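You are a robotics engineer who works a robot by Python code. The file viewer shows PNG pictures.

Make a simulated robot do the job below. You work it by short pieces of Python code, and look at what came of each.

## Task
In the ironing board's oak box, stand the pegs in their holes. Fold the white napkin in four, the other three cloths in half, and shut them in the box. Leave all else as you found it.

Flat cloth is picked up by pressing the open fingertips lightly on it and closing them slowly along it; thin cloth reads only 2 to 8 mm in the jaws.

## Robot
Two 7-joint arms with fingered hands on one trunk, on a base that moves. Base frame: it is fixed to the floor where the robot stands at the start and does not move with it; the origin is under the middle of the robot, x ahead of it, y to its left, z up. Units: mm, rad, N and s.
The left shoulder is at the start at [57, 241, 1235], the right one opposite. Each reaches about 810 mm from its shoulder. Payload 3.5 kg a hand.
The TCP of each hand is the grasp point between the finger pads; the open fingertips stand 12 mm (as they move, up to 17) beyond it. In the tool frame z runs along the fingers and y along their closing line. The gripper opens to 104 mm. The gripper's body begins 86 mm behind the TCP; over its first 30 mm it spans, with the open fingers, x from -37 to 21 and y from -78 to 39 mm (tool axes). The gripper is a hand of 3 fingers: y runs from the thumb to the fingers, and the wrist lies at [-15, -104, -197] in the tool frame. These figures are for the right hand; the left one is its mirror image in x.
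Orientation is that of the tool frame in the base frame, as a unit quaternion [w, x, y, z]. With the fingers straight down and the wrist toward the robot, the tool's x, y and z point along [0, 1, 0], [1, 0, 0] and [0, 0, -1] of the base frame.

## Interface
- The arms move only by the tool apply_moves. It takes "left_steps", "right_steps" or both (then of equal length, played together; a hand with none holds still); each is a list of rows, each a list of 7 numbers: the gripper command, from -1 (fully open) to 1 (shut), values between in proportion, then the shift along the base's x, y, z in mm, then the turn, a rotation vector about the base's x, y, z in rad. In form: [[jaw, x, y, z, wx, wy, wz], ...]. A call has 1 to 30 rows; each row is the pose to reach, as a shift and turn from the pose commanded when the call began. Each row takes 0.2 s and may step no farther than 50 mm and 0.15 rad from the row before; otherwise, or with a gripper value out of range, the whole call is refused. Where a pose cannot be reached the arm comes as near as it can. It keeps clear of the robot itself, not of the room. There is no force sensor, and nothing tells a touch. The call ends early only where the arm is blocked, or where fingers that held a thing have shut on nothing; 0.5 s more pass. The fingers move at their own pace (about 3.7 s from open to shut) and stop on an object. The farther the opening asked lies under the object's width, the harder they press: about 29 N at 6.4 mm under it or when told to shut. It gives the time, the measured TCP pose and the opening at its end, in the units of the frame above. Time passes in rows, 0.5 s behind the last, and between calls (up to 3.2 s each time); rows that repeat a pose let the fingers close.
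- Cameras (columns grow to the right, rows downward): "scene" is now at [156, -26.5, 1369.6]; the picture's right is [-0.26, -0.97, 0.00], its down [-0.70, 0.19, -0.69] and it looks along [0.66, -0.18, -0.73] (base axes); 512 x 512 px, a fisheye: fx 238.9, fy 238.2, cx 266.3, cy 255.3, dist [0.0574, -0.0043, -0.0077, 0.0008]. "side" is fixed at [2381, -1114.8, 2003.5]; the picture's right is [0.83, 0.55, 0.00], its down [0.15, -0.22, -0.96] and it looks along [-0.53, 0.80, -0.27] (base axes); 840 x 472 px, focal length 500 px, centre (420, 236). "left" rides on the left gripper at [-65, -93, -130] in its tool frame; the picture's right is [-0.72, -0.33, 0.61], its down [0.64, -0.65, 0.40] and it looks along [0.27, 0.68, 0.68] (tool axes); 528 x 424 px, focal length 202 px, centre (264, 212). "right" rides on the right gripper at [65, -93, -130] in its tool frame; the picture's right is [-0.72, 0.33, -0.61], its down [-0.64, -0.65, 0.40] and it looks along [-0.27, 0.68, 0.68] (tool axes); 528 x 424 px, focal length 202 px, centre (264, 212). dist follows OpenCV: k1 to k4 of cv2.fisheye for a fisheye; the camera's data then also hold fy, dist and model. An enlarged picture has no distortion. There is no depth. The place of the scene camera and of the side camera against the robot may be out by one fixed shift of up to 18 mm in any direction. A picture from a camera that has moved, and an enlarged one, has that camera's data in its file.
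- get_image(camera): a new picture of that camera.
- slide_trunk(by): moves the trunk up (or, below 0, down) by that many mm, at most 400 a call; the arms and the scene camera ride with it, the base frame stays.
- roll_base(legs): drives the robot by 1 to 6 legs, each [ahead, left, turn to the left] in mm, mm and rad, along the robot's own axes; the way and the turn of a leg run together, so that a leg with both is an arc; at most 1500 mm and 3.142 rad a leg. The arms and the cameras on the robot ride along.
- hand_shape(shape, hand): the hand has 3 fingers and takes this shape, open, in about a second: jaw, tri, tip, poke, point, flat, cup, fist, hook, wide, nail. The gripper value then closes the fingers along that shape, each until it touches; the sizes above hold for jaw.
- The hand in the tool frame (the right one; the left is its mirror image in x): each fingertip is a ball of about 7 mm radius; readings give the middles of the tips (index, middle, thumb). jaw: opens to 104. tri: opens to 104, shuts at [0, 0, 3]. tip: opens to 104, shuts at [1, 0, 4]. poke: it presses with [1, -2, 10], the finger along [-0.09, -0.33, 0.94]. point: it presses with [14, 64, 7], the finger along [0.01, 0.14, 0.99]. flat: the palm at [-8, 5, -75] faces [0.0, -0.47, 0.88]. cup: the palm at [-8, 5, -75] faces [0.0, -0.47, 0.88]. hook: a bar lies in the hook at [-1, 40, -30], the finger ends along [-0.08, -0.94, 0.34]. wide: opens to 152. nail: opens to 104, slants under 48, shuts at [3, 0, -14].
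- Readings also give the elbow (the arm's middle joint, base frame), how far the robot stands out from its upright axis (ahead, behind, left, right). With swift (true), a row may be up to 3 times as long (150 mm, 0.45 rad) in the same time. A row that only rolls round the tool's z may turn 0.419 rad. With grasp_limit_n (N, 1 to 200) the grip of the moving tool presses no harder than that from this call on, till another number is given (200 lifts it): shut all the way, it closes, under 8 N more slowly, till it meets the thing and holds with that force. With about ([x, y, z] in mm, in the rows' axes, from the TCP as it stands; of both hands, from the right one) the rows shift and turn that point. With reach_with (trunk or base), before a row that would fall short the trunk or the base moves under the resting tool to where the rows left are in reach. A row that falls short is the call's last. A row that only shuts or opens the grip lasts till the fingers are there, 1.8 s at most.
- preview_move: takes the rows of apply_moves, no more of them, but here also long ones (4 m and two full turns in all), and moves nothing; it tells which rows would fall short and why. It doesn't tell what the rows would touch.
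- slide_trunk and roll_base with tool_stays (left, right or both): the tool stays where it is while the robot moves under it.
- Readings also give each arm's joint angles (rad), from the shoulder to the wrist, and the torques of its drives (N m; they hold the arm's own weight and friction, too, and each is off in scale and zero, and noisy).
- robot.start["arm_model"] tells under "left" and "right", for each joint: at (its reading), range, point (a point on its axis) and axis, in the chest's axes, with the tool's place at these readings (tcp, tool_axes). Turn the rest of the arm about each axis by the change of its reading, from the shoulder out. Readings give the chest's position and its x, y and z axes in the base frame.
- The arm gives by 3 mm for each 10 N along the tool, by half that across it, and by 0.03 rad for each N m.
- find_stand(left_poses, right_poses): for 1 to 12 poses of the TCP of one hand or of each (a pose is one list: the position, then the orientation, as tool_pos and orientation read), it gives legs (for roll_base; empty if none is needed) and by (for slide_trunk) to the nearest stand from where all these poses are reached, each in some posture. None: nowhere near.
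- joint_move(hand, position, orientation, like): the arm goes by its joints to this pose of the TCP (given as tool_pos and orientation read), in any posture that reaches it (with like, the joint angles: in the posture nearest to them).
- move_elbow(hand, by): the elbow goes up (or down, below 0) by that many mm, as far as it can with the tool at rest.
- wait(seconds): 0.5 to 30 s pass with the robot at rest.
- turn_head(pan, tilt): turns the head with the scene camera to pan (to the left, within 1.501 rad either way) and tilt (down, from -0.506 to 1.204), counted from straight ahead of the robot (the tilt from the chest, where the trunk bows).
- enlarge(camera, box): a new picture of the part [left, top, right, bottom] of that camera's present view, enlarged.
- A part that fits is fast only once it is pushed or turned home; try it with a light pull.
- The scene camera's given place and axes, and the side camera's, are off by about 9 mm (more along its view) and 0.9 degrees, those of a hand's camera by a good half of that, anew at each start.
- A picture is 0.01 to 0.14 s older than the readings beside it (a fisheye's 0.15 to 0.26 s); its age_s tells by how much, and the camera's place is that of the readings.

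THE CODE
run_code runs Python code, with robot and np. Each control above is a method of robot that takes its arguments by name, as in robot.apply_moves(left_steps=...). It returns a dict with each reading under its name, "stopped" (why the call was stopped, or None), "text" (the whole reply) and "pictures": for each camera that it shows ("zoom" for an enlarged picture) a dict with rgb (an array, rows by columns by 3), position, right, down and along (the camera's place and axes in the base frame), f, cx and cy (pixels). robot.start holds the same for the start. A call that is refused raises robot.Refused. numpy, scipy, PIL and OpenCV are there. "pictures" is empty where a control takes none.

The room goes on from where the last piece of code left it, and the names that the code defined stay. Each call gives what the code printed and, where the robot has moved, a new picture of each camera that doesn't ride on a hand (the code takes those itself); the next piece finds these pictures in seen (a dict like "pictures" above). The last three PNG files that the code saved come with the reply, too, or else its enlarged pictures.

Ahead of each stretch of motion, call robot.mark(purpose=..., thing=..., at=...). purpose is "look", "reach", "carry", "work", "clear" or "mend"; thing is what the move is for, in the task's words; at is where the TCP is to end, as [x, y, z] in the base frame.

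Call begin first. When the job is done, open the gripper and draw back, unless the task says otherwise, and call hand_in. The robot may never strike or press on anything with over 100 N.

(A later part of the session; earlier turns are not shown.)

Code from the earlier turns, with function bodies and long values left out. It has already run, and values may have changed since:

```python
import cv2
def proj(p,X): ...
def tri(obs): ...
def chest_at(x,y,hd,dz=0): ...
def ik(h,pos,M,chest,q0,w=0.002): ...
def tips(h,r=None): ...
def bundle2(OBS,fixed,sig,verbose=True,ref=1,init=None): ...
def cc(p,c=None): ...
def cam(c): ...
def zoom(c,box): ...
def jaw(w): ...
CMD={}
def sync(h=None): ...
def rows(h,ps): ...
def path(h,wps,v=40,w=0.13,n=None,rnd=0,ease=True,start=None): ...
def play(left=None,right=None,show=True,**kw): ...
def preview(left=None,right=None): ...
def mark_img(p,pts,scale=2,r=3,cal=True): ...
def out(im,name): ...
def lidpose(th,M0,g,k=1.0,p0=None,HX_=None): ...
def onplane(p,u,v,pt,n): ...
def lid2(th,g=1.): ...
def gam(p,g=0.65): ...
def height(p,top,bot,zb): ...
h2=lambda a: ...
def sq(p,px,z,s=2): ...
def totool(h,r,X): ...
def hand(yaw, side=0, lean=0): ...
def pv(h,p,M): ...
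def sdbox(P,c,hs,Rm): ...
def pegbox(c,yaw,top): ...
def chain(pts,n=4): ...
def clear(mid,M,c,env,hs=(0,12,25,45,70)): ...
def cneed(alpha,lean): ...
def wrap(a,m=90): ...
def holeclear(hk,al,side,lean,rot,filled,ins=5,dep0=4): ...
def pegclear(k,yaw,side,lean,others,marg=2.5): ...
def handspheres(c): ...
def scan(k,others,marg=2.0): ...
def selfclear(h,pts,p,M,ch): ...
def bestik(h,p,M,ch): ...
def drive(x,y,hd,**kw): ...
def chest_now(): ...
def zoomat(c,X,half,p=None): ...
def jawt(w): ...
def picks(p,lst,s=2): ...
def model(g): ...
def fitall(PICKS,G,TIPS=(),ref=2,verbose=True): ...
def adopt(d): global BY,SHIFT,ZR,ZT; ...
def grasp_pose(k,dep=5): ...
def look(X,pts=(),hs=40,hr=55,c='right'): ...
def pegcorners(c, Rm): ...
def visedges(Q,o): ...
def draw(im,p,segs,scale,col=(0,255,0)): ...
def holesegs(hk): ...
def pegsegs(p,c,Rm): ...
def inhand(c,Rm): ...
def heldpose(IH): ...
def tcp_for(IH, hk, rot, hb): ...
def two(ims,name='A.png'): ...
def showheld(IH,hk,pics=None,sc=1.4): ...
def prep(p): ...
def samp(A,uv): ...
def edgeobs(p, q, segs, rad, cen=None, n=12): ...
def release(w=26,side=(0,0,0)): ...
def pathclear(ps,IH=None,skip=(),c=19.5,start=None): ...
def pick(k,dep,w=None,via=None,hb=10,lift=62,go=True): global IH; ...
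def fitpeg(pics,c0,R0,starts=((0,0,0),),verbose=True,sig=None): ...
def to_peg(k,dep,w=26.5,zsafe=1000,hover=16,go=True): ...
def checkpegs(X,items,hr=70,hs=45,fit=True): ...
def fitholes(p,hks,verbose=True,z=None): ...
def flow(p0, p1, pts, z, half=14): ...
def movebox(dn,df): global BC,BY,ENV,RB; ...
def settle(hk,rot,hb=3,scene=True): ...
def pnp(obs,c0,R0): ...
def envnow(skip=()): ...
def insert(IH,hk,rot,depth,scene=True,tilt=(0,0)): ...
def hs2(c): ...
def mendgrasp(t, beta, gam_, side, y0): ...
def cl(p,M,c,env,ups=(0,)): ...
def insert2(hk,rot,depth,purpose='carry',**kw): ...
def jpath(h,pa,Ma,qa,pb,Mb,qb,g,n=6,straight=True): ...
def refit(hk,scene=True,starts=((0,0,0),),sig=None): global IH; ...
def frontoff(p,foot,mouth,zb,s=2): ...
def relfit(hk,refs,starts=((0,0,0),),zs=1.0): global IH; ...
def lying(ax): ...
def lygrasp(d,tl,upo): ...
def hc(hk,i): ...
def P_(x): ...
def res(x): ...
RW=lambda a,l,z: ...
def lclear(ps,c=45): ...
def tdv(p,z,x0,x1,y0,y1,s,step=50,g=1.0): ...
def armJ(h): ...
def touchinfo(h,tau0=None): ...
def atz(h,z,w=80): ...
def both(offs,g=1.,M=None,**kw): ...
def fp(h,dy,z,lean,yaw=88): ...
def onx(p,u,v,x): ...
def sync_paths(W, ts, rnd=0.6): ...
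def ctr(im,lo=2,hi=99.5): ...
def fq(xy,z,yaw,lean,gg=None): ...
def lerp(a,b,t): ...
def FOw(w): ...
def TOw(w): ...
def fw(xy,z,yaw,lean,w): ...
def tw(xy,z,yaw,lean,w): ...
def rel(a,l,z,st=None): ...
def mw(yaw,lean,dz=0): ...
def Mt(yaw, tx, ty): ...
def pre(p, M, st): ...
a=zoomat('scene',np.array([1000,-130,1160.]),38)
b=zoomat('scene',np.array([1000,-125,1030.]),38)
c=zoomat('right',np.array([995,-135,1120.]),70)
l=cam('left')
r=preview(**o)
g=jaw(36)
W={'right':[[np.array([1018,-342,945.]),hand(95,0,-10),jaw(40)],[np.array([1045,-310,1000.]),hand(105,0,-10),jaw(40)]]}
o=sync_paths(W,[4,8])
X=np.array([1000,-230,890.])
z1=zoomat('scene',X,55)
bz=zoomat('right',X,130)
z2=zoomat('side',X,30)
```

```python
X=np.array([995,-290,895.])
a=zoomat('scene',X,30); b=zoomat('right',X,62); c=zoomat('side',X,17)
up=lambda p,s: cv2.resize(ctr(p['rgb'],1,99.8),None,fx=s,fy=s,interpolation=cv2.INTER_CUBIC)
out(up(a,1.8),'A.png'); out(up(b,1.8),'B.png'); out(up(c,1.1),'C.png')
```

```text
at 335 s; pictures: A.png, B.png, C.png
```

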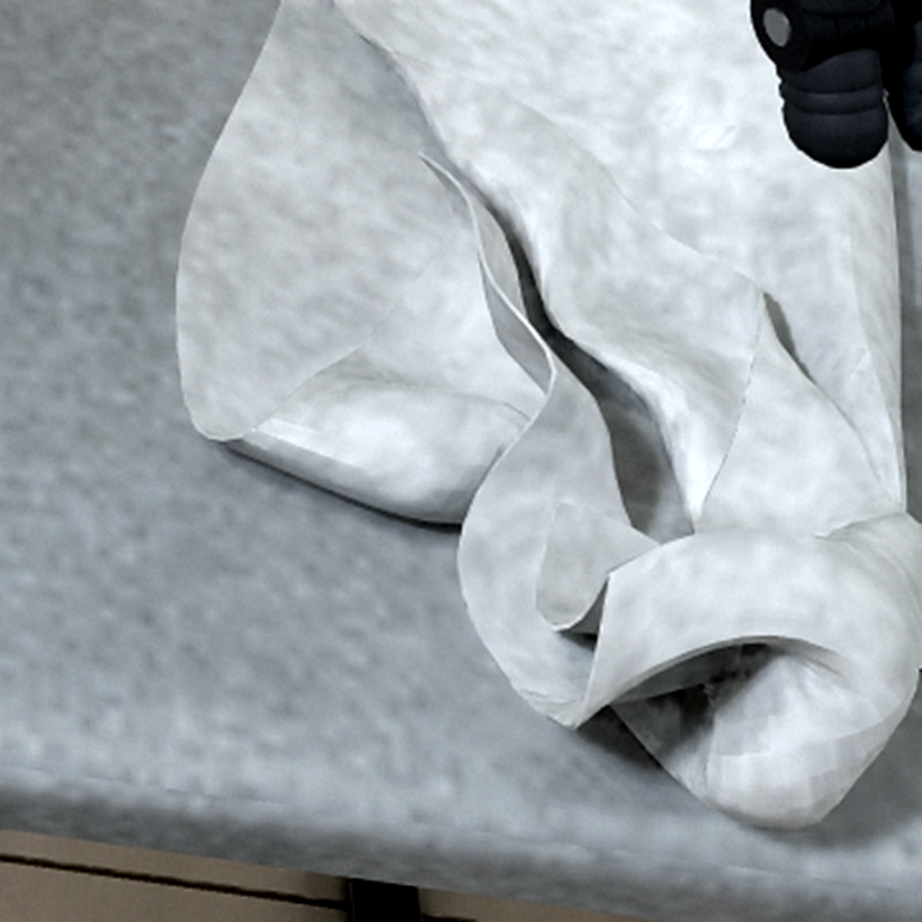

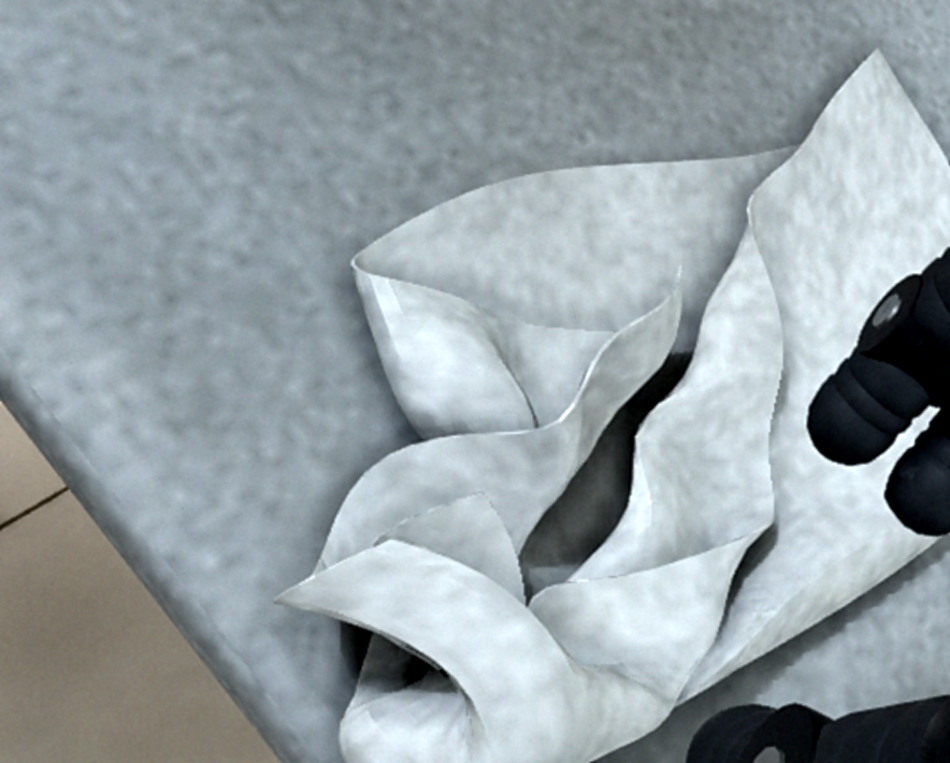

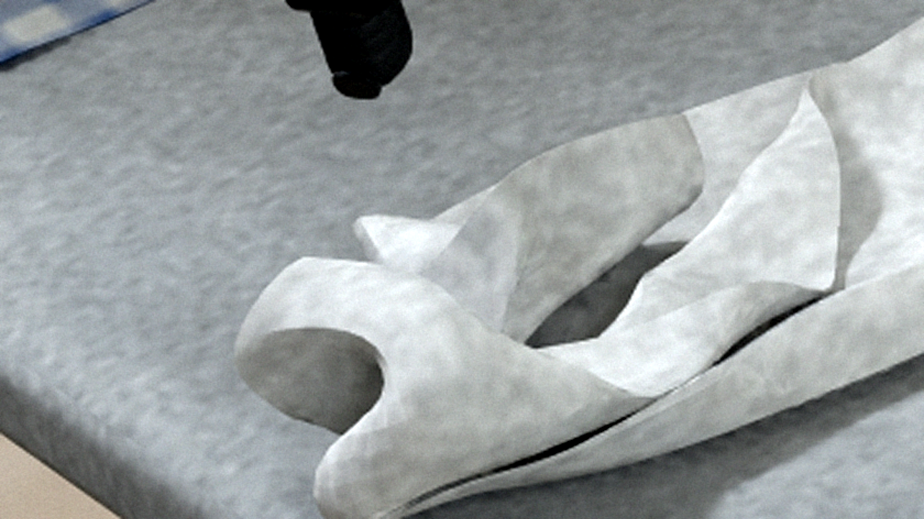

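```python
A_,B_,C_=cc(a),cc(b),cc(c); s=1.8; t=1.1
def T(*obs):
    X,r=tri([(P,u/k,v/k) for P,k,u,v in obs]); return X.round(1),r.round(1)
print('C3',T((A_,s,420,155),(B_,s,682,268),(C_,t,685,115)))
print('edge1',T((A_,s,478,215),(B_,s,615,335)))
print('edge2',T((A_,s,552,380),(B_,s,560,422)))
print('edge3',T((A_,s,462,560),(B_,s,360,480)))
print('below C3',T((B_,s,678,340),(C_,t,700,195)))
print('C4',T((A_,s,560,505),(B_,s,483,492)))
print('tip',T((A_,s,580,725),(B_,s,275,601)), T((A_,s,610,575),(B_,s,390,540),(C_,t,303,258)))
print('hem vertex',T((A_,s,765,295),(B_,s,772,522),(C_,t,835,290)))
print('hem peak',T((B_,s,750,205),(C_,t,810,80)))
print('left vertex',T((A_,s,220,440),(B_,s,353,263)))
print('hem crease',T((A_,s,555,325),(B_,s,637,435)))
```

```text
C3 (array([1001.2, -237.7,  902.1]), array([0.3, 0.3, 0.1]))
edge1 (array([1002.6, -268. ,  921.4]), array([4., 4.]))
edge2 (array([1011.2, -289.9,  914.3]), array([0.3, 0.3]))
edge3 (array([ 996.1, -320.2,  901.7]), array([2.5, 2.5]))
below C3 (array([1014.3, -243.9,  891.4]), array([0.6, 0.6]))
C4 (array([1013.5, -305. ,  900. ]), array([0.2, 0.2]))
tip (array([1005.5, -348.1,  909.9]), array([0., 0.])) (array([1008.2, -332.7,  928.4]), array([0.3, 0.2, 0.3]))
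hem vertex (array([1063.5, -249.1,  887.3]), array([2.4, 1.5, 3. ]))
hem peak (array([ 999. , -203.8,  890.9]), array([1., 1.]))
left vertex (array([ 960.9, -292.6,  888.9]), array([0., 0.]))
hem crease (array([1025.5, -262.1,  885.4]), array([1.1, 1.1]))
at 335 s; pictures: none, as the robot has not moved
```

```python
NS2=(1040,-715,np.radians(90))
PL=np.array([1008.,-256.]); ML=hand(14); g=jaw(30)
q,e,er,pts=ik('left',np.r_[PL,900],ML,chest_at(*NS2),np.array([1.38,0.2,-1.19,1.3,1.37,-1.01,-0.3])); print(q,e,er)
robot.mark(purpose='mend',thing='white napkin',at=[float(PL[0]),float(PL[1]),900.])
drive(*NS2)
W={'left':[[np.array([900,-235,1090.]),hand(55,0,4),g],[np.r_[PL+[-12,2],975],hand(20),g],[np.r_[PL,940],ML,g]]}
o=sync_paths(W,[9,15,18],rnd=.7)
r=preview(**o)
if 'every row' in r['text']:
    play(**o)
    X=np.array([1005,-260,900.])
    z1=zoomat('scene',X,35); out(z1['rgb'],'C.png')
    bz=zoomat('left',X,80); out(bz['rgb'],'A.png'); z2=zoomat('side',X,22); out(z2['rgb'],'B.png')
```

```text
[ 1.14  0.54 -1.31  1.7   1.29 -0.97 -0.29] 0.0005099110561674687 3.1066057030581197e-06
t 337.3 stopped None base [1040.0, -716.6, 1.563]
  left [742.1, -211.6, 1264.2] [0.003, 0.0, 0.995, 0.103] w 37.5 q [1.808, 1.072, -0.995, 1.957, 1.243, -1.62, 0.789] elb [549.0, -492.0, 1270.0]
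  right [1243.2, -295.6, 1000.2] [0.01, -0.124, 0.989, -0.086] w 39.8 q [2.058, 0.962, -2.093, 2.251, 1.166, -1.042, 1.15] elb [1516.0, -478.0, 1291.0]
every row is in reach
left fingertips at the last pose, as now bent (base frame): [[1034.0, -256.0, 936.0], [1030.0, -239.0, 936.0], [983.0, -262.0, 938.0]]
t 341.4 left [1009.3 -256.   940.3] err [1.3 0.  0.3] [-0.2 -0.  -0.2] w 32.4 q [1.265, 0.574, -1.342, 1.756, 1.37, -0.997, -0.227] elb [663.0, -407.0, 1131.0] chest [1041.3, -678.2, 1234.4]
at 341 s; pictures: scene, side, C.png, A.png, B.png
```

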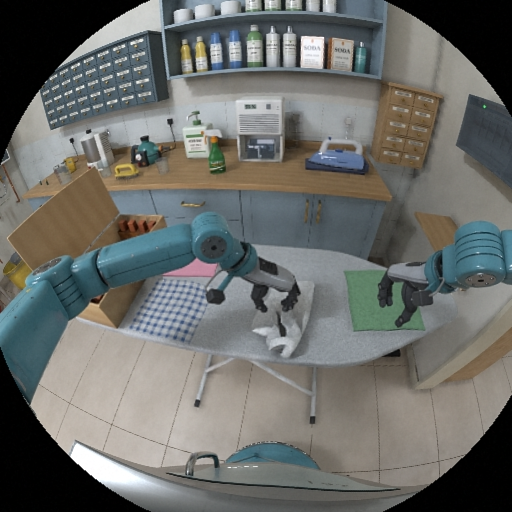

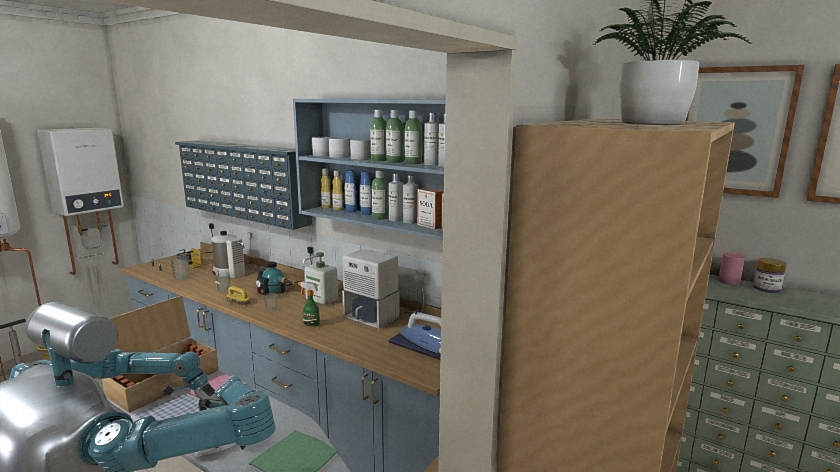

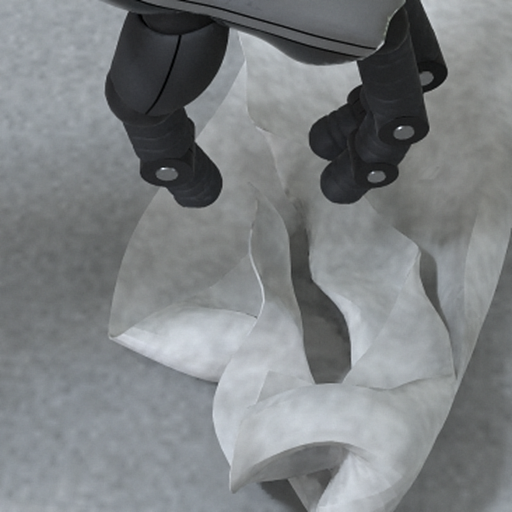

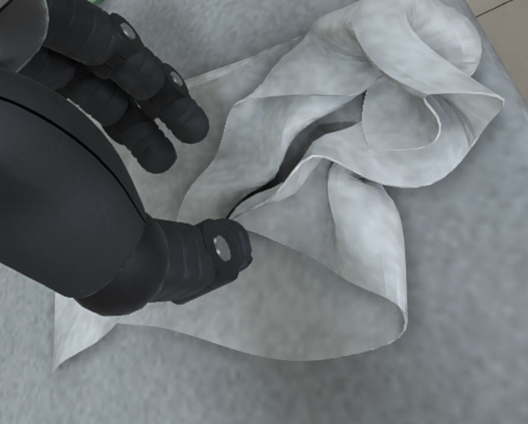

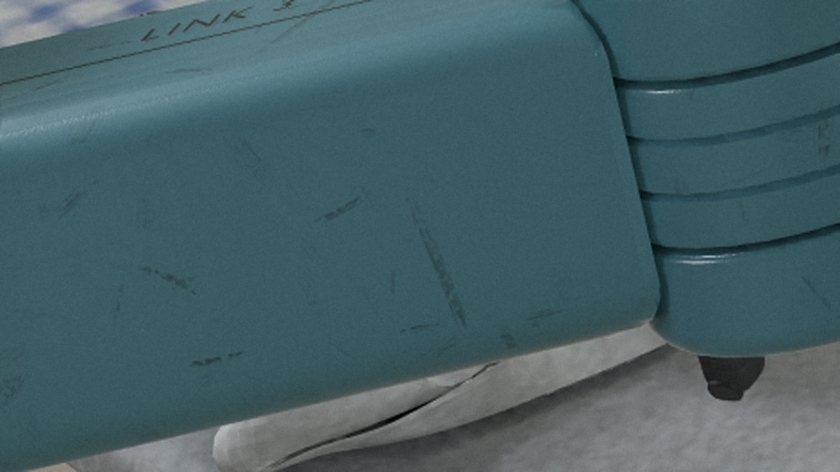

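```python
print(proj(cc(z1),np.array([1001.2,-237.7,902.1])),proj(cc(z1),np.array([1011.2,-289.9,914.3])))
PL=np.array([1006.,-261.]); ML=hand(10)
o=path('left',[[np.r_[PL,915],ML,g],[np.r_[PL,901],ML,g]],v=12,n=5)
play(left=o)
p=np.r_[PL,901]
play(left=[[p,ML,1.],[p,ML,1.]],grasp_limit_n=12); print(tips('left').round(1))
X=np.array([1005,-260,900.])
z1=zoomat('scene',X,35); out(z1['rgb'],'C.png')
bz=zoomat('left',X,80); out(bz['rgb'],'A.png')
```

```text
[[248.07 183.61]] [[265.38 304.07]]
t 342.7 left [1006.8 -261.   900.9] err [ 0.8  0.  -0.1] [-0.1  0.1 -0.1] w 32.4 q [1.196, 0.564, -1.365, 1.695, 1.386, -0.949, -0.37] elb [666.0, -413.0, 1113.0] chest [1041.3, -678.2, 1234.4]
t 345.5 left [1006.8 -260.8  901.3] err [0.8 0.2 0.3] [-0.2 -0.  -0.1] w 0.0 q [1.196, 0.564, -1.365, 1.696, 1.386, -0.949, -0.37] elb [665.0, -413.0, 1113.0] chest [1041.3, -678.2, 1234.4]
[[1012.6 -266.7  896.6]
 [1005.5 -249.7  896.9]
 [ 999.6 -263.3  897.6]]
at 346 s; pictures: scene, side, C.png, A.png
```

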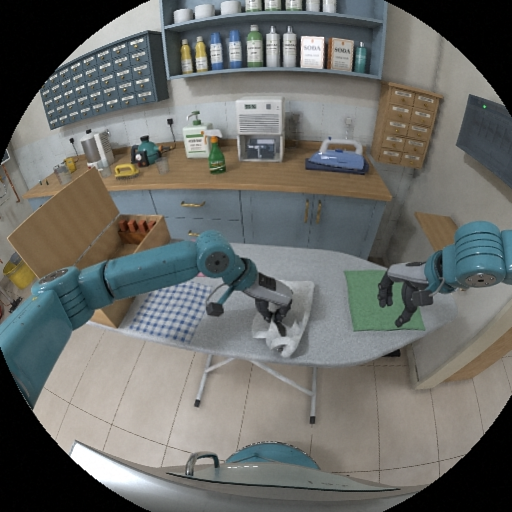

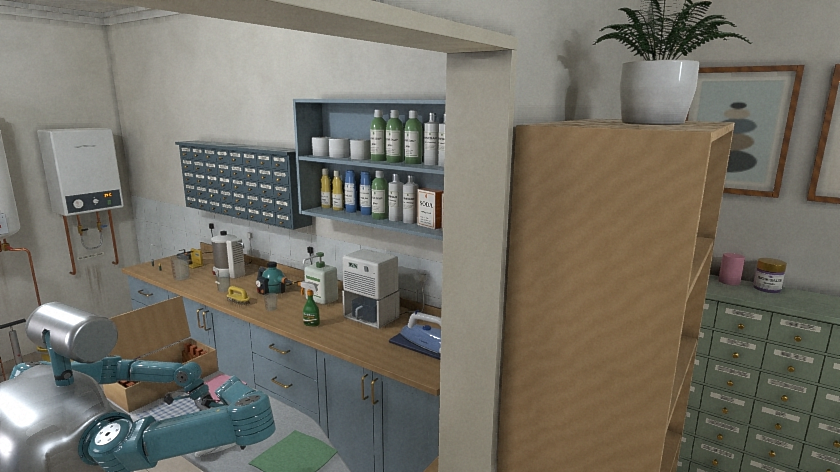

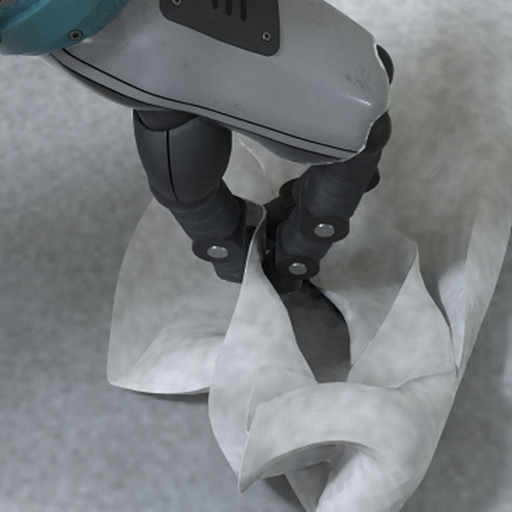

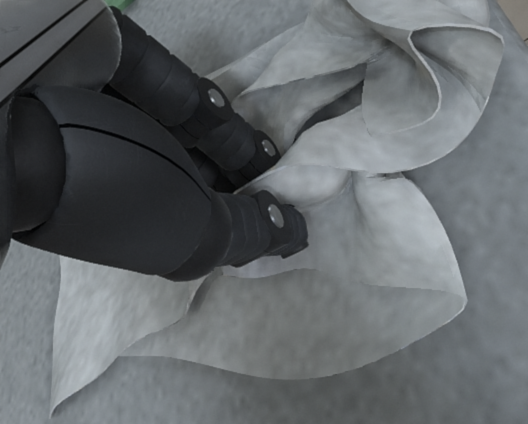

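```python
W={'left':[[np.array([1002,-250,950.]),hand(10),1.],[np.array([1000,-205,1010.]),hand(10),1.],[np.array([1005,-165,1070.]),hand(10),1.]]}
o=sync_paths(W,[4,8,13],rnd=.5)
r=preview(**o)
if 'every row' in r['text']:
    play(**o)
    X=np.array([1005,-220,960.])
    z1=zoomat('scene',X,65); out(z1['rgb'],'C.png')
    bz=cam('left'); rz=cam('right'); two([bz['rgb'],rz['rgb']],'A.png'); z2=zoomat('side',X,40); out(z2['rgb'],'B.png')
```

```text
every row is in reach
left fingertips at the last pose, as now bent (base frame): [[1012.0, -171.0, 1065.0], [1005.0, -154.0, 1065.0], [999.0, -167.0, 1066.0]]
t 348.5 left [1005.7 -165.1 1070.2] err [ 0.7 -0.1  0.2] [-0.1  0.1 -0. ] w 0.0 q [1.532, 0.38, -1.194, 1.279, 1.676, -1.283, -0.55] elb [716.0, -367.0, 1201.0] chest [1041.3, -678.2, 1234.2]
at 349 s; pictures: scene, side, C.png, A.png, B.png
```

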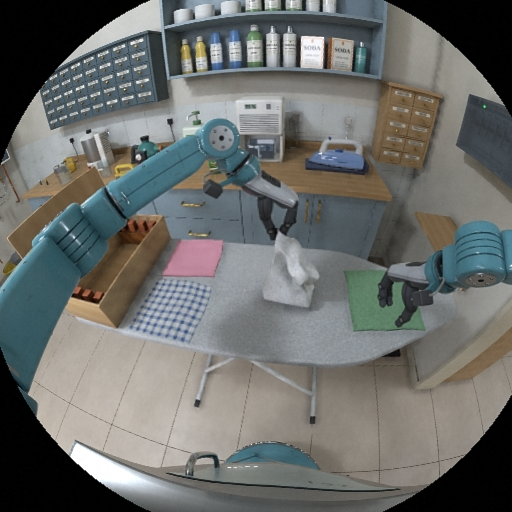

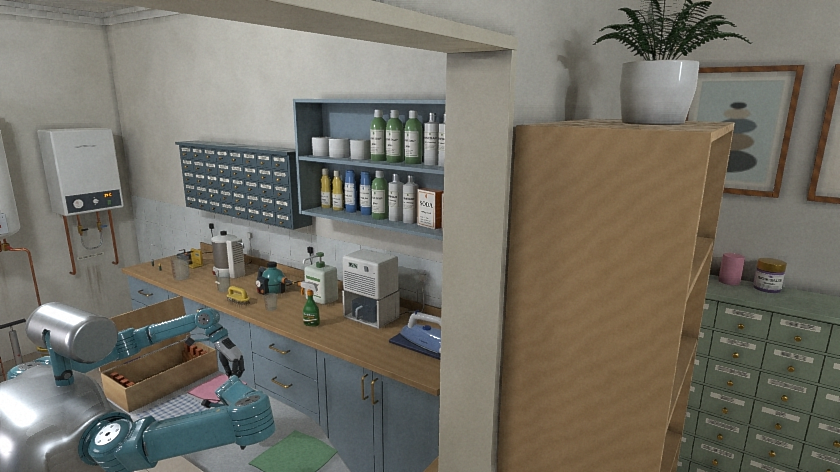

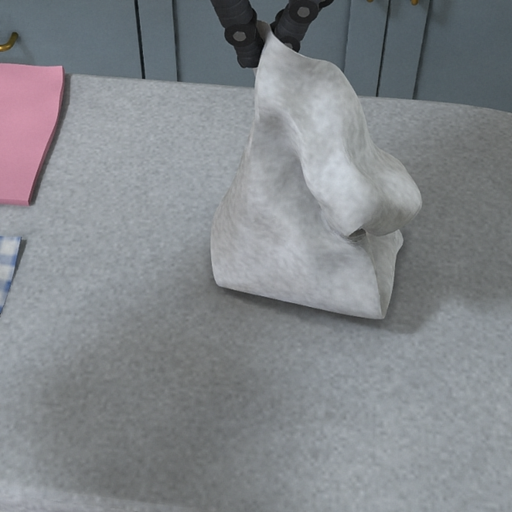

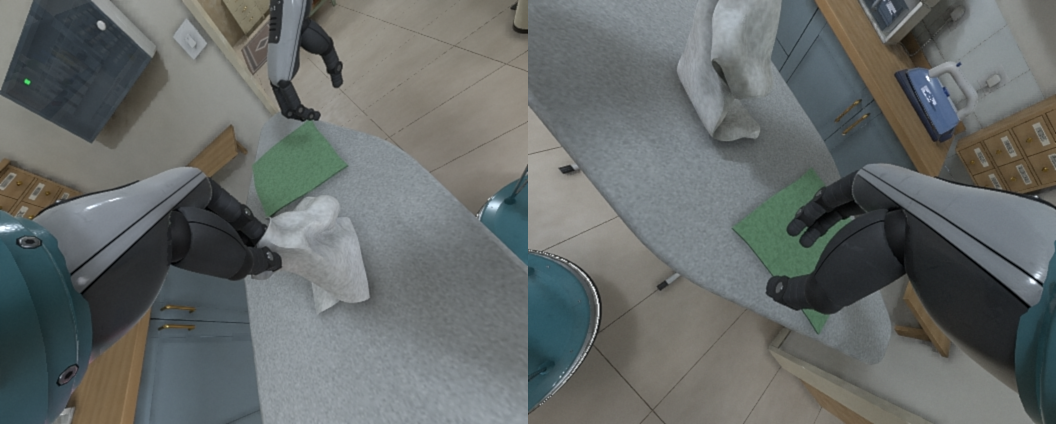

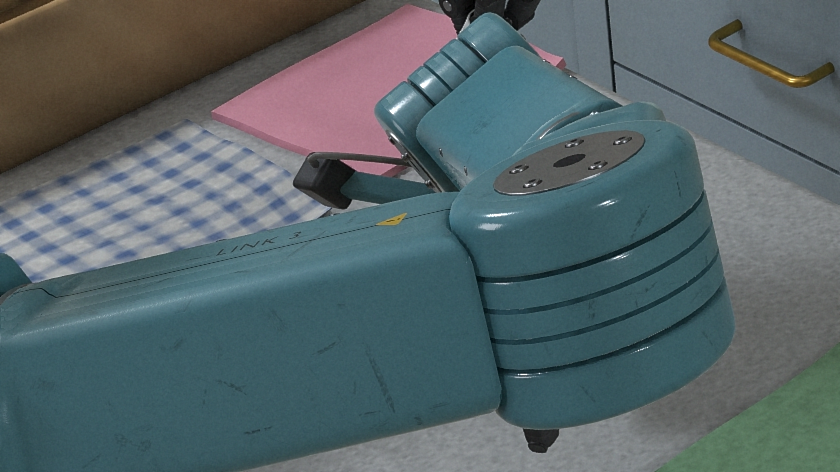

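```python
W={'left':[[np.array([1010,-170,1190.]),hand(10),1.]]}
o=sync_paths(W,[8],rnd=0)
r=preview(**o)
if 'every row' in r['text']:
    play(**o)
    X=np.array([1020,-185,1060.])
    z1=zoomat('scene',X,70); out(z1['rgb'],'C.png')
    bz=zoomat('left',X,110); rz=cam('right'); two([bz['rgb'],rz['rgb']],'A.png'); z2=zoomat('side',X,46); out(z2['rgb'],'B.png')
```

```text
every row is in reach
left fingertips at the last pose, as now bent (base frame): [[1017.0, -176.0, 1185.0], [1010.0, -159.0, 1185.0], [1004.0, -172.0, 1186.0]]
t 351.3 left [1011.2 -170.3 1189.7] err [ 1.2 -0.3 -0.3] [-0.1  0.1 -0. ] w 0.0 q [1.752, 0.304, -1.122, 1.15, 1.763, -1.468, -0.496] elb [738.0, -362.0, 1267.0] chest [1041.3, -678.2, 1234.7]
at 353 s; pictures: scene, side, C.png, A.png, B.png
```

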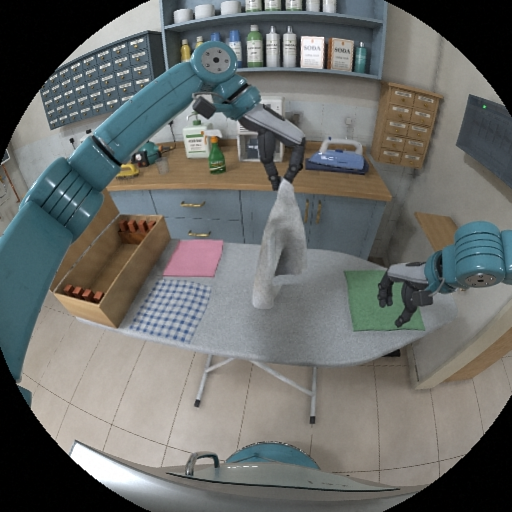

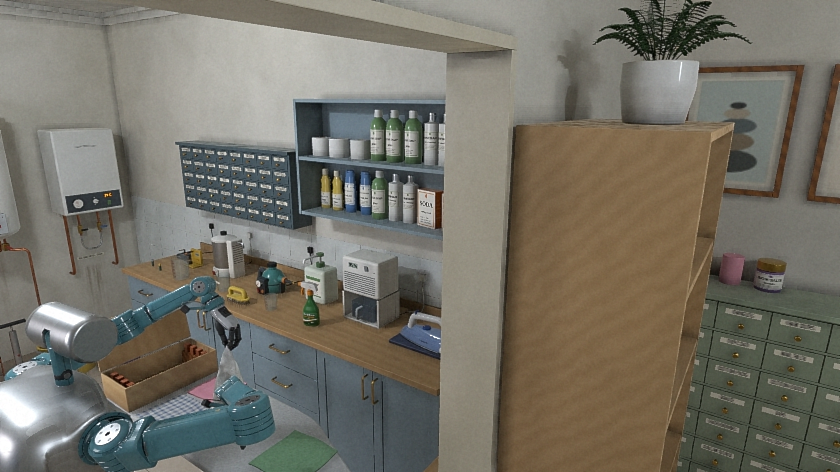

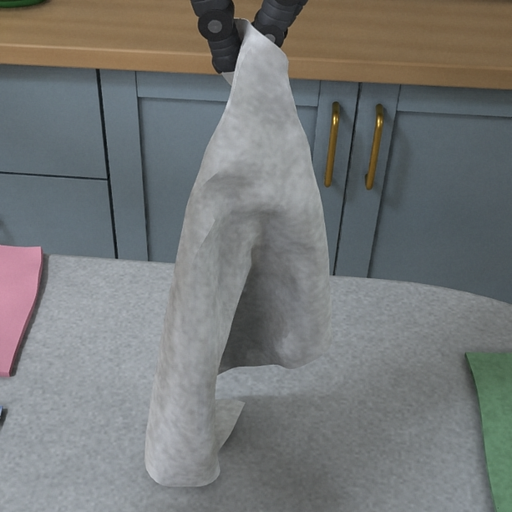

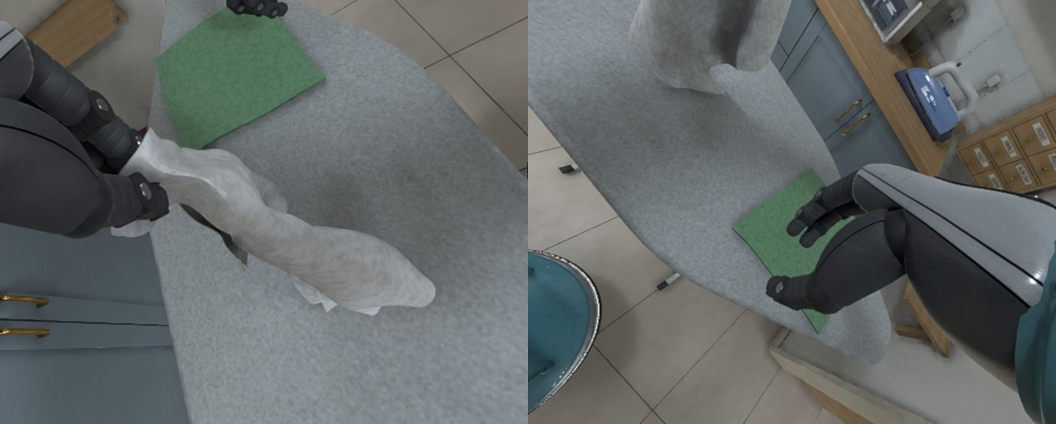

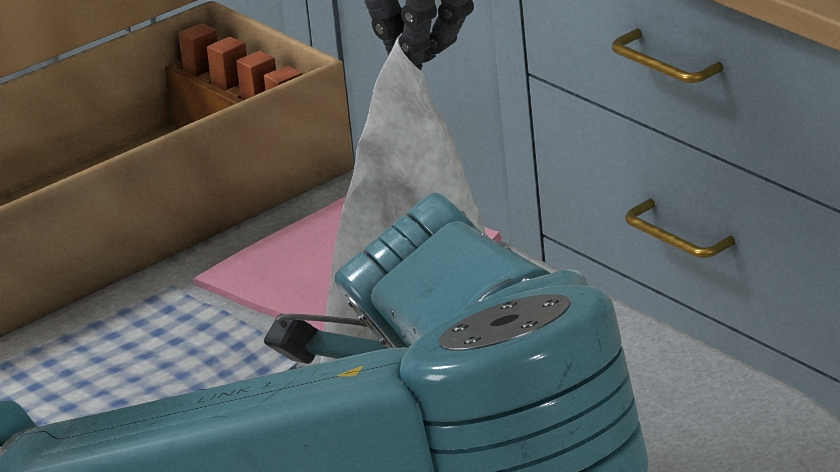

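```python
l1=zoomat('left',np.array([1010,-165,1040.]),55); r1=zoom('right',[80,0,290,150]); s1=zoomat('scene',np.array([1030,-185,980.]),40)
out(up(l1,1.8),'A.png'); out(up(r1,1.6),'B.png'); out(up(s1,1.5),'C.png')
```

```text
at 353 s; pictures: A.png, B.png, C.png
```

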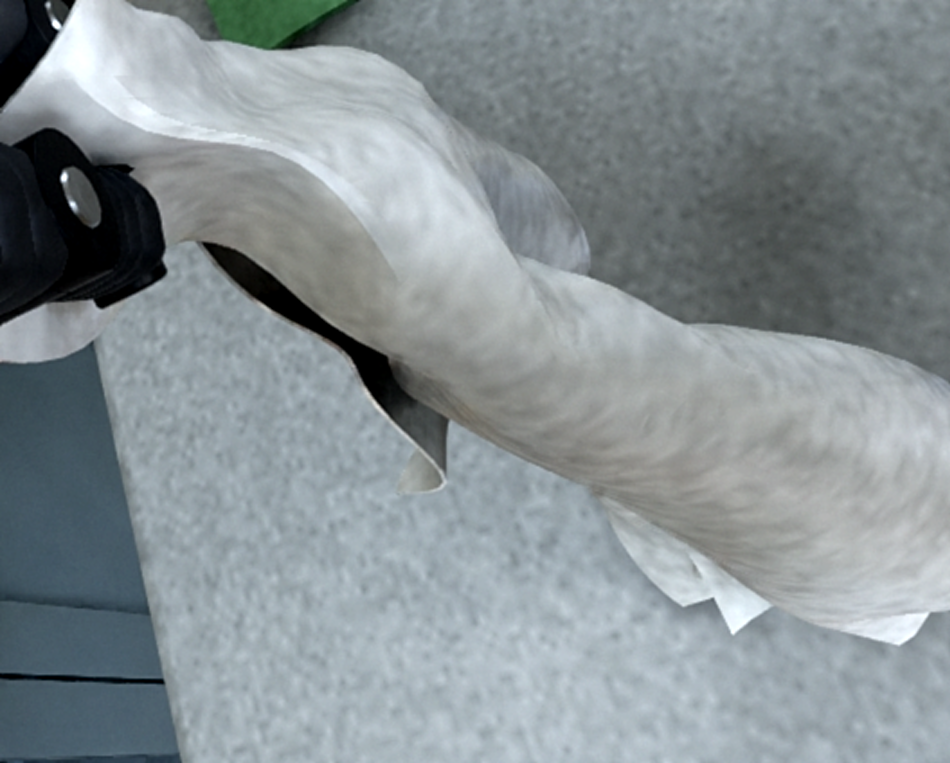

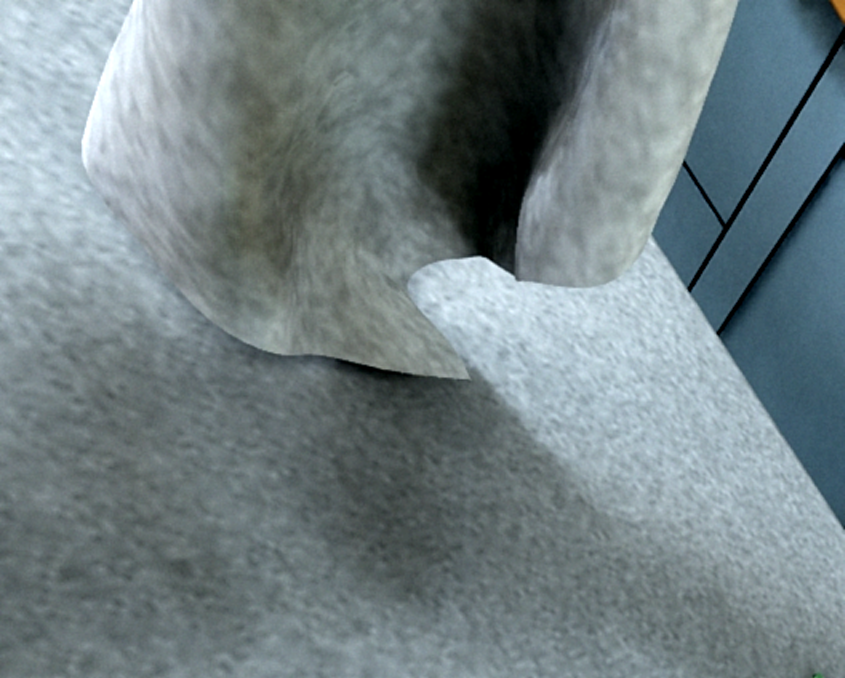

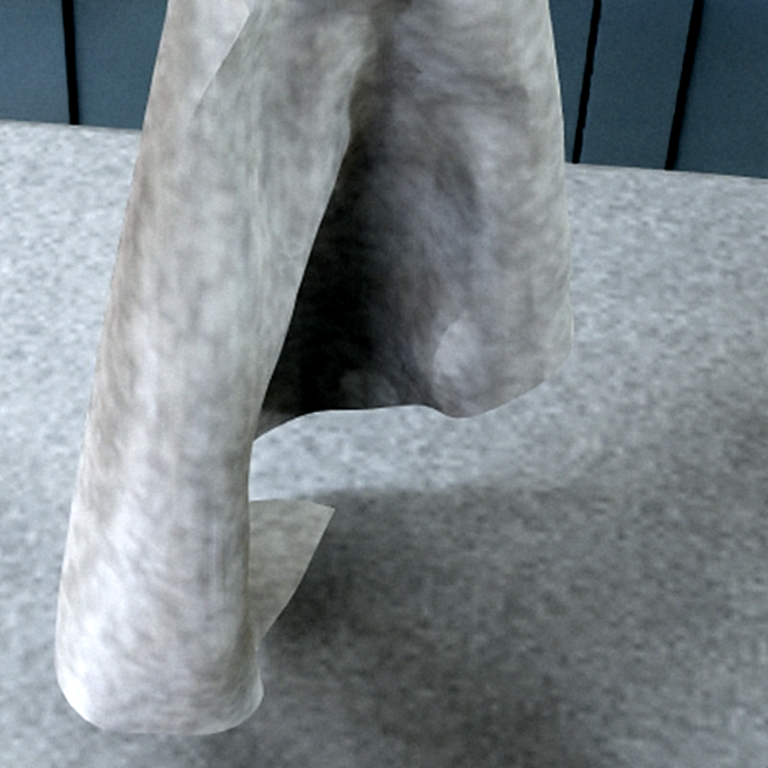

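```python
W={'left':[[np.array(p,float),hand(yw,0,ln),1.] for p,yw,ln in[((960,-140,1225),10,0),((915,-105,1215),10,0),((930,-122,1160),10,0),((1040,-250,985),12,0),((1085,-305,925),14,0),((1098,-320,908),14,0)]],
   'right':[[np.array([1290,-290,1030.]),hand(110,0,-5),jaw(36)]]*6}
o=sync_paths(W,[4,7,11,22,26,28],rnd=.6)
r=preview(**o)
if 'every row' in r['text']:
    play(**o)
    X=np.array([1010,-200,890.])
    z1=zoomat('scene',X,75); out(z1['rgb'],'C.png')
    bz=cam('left'); rz=cam('right'); two([bz['rgb'],rz['rgb']],'A.png'); z2=zoomat('side',X,40); out(z2['rgb'],'B.png')
```

```text
every row is in reach
left fingertips at the last pose, as now bent (base frame): [[1105.0, -326.0, 903.0], [1097.0, -309.0, 903.0], [1092.0, -323.0, 904.0]]
right fingertips at the last pose, as now bent (base frame): [[1276.0, -267.0, 1024.0], [1292.0, -261.0, 1024.0], [1300.0, -316.0, 1029.0]]
t 358.6 left [1098.7 -320.2  908.2] err [ 0.7 -0.2  0.2] [ 0.1  0.2 -0.4] w 0.0 q [1.211, 0.367, -1.457, 1.833, 1.056, -0.983, 0.127] elb [722.0, -394.0, 1103.0] chest [1041.3, -678.1, 1233.8]
t 358.6 right [1290.8 -290.1 1029.9] err [ 0.8 -0.1 -0.1] [ 0.  -0.1 -0.2] w 36.1 q [2.14, 1.19, -2.082, 2.269, 1.241, -0.993, 0.829] elb [1554.0, -535.0, 1279.0] chest [1041.3, -678.1, 1233.8]
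at 359 s; pictures: scene, side, C.png, A.png, B.png
```

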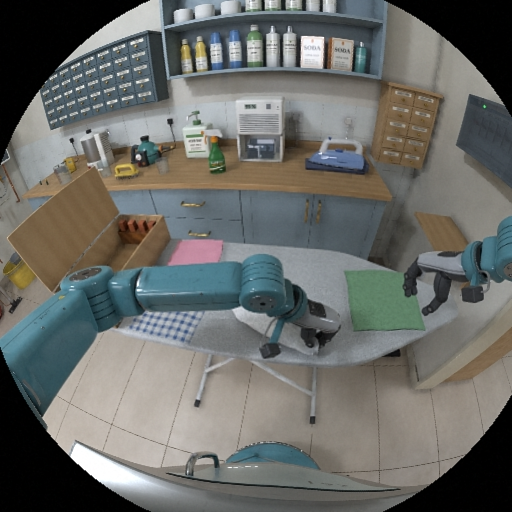

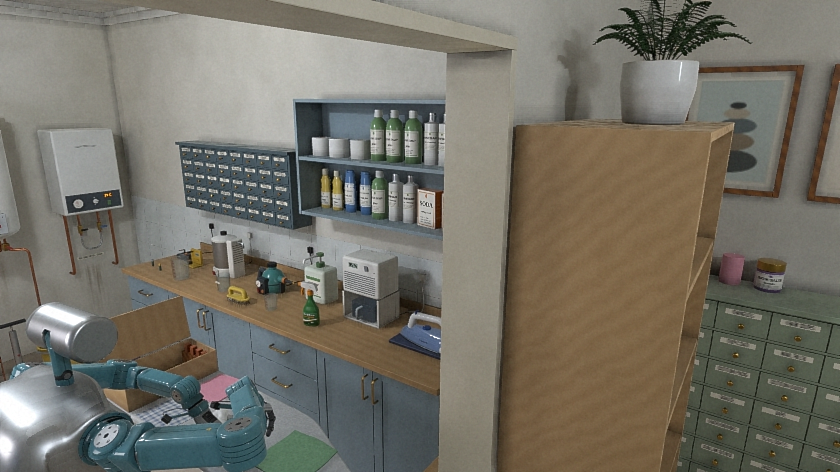

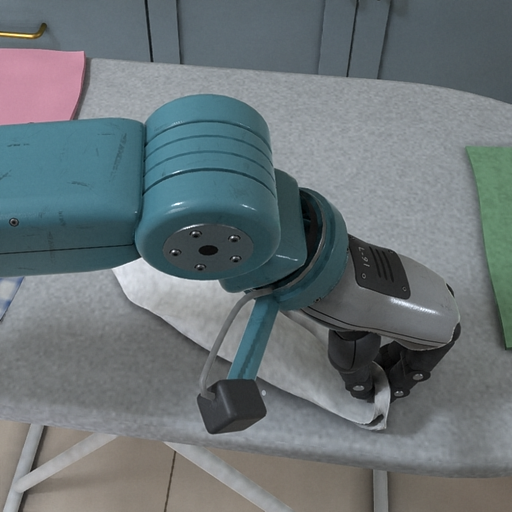

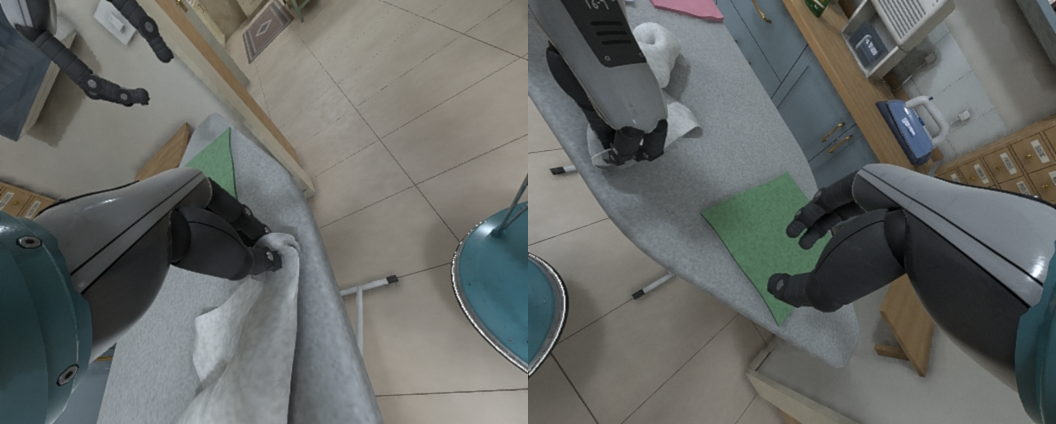

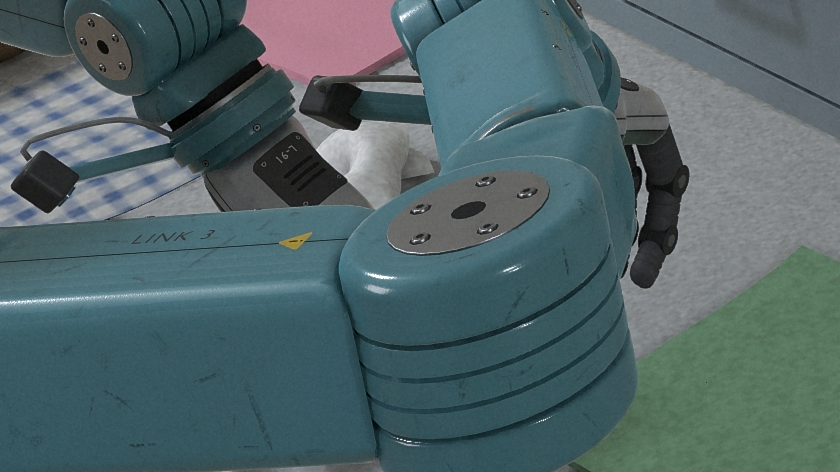

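```python
g=jaw(30)
play(left=[[CMD['left'][0].copy(),CMD['left'][1],g]])
W={'left':[[np.array([1096,-318,955.]),hand(14),g],[np.array([1000,-260,1020.]),hand(30),g],[np.array([860,-190,1030.]),hand(45),g]]}
o=sync_paths(W,[3,8,14]); play(**o)
X=np.array([1000,-210,890.])
z1=zoomat('scene',X,70); out(z1['rgb'],'C.png')
bz=zoomat('left',X,170); rz=zoomat('right',X,110); two([bz['rgb'],rz['rgb']],'A.png'); z2=zoomat('side',X,36); out(z2['rgb'],'B.png')
```

```text
t 360.0 left [1098.5 -320.   908.3] err [0.5 0.  0.3] [ 0.1  0.2 -0.4] w 29.7 q [1.211, 0.368, -1.457, 1.833, 1.058, -0.983, 0.126] elb [721.0, -394.0, 1103.0] chest [1041.3, -678.1, 1233.8]
t 363.2 left [ 860.7 -190.2 1029.8] err [ 0.7 -0.2 -0.2] [-0.1  0.  -0. ] w 29.7 q [1.389, 0.895, -1.203, 1.806, 1.372, -1.107, 0.096] elb [584.0, -451.0, 1182.0] chest [1041.3, -678.2, 1234.2]
at 363 s; pictures: scene, side, C.png, A.png, B.png
```

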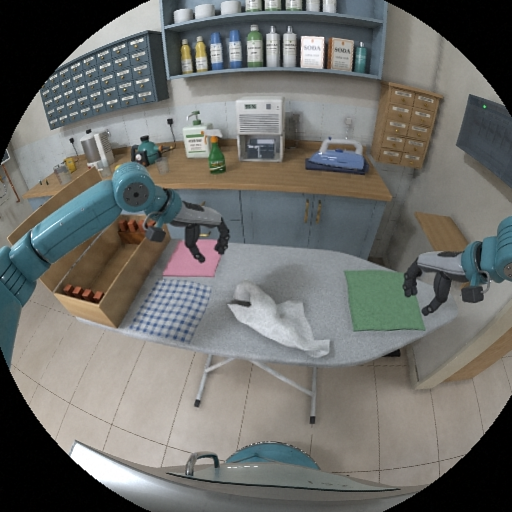

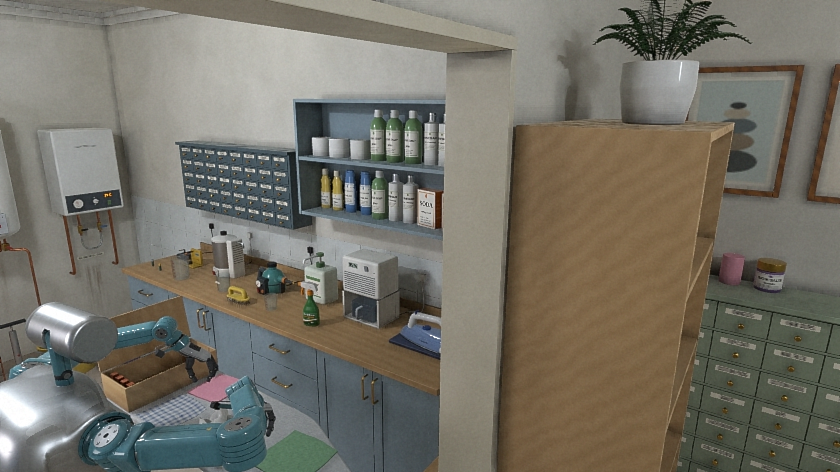

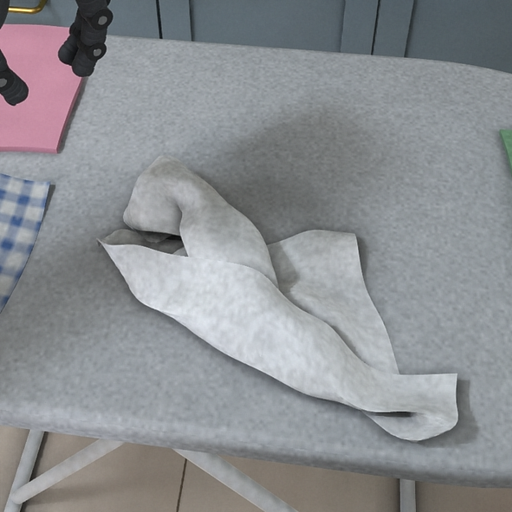

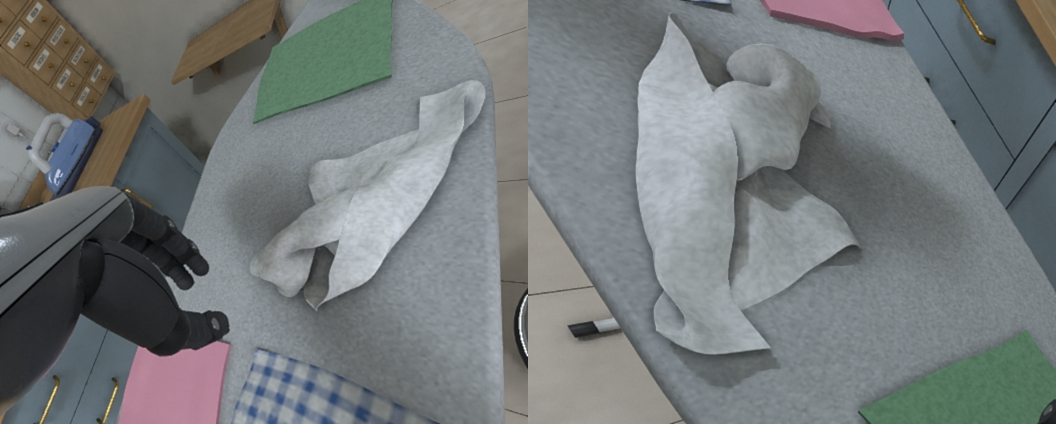

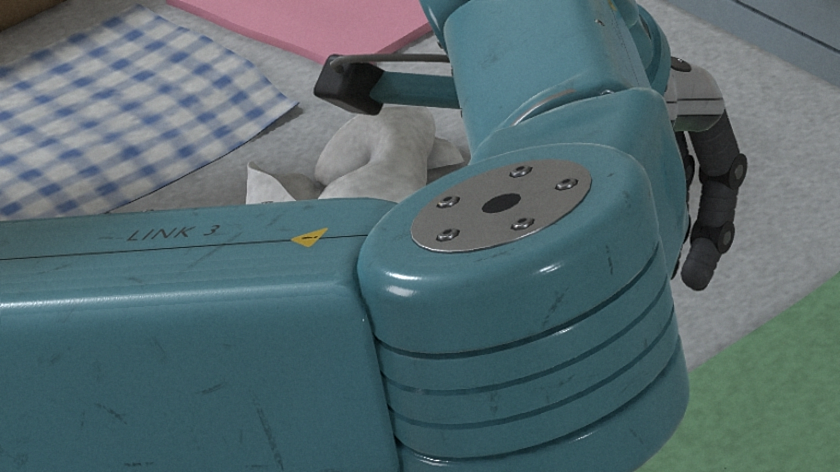

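```python
S_,L_,R_=cc(z1),cc(bz),cc(rz)
C3=tri([(S_,457,374),(L_,420,98),(R_,770-528,348)]); C2=tri([(S_,97,241),(L_,318,310),(R_,670-528,14)]); print(C3,C2)
s2=zoomat('scene',C3[0]+[-15,-10,0],18); l2=zoomat('left',C3[0]+[-15,-10,0],30); r2=zoomat('right',C3[0]+[-15,-10,0],36)
two([ctr(s2['rgb']),ctr(l2['rgb']),ctr(r2['rgb'])],'A.png')
s3=zoomat('scene',C2[0]+[20,-10,0],18); l3=zoomat('left',C2[0]+[20,-10,0],45); r3=zoomat('right',C2[0]+[20,-10,0],26)
two([ctr(s3['rgb']),ctr(l3['rgb']),ctr(r3['rgb'])],'B.png')
```

```text
(array([1137.94, -302.21,  889.55]), array([0.27, 0.34, 0.07])) (array([ 886.08, -231.52,  900.94]), array([3.28, 2.25, 1.78]))
at 363 s; pictures: A.png, B.png
```

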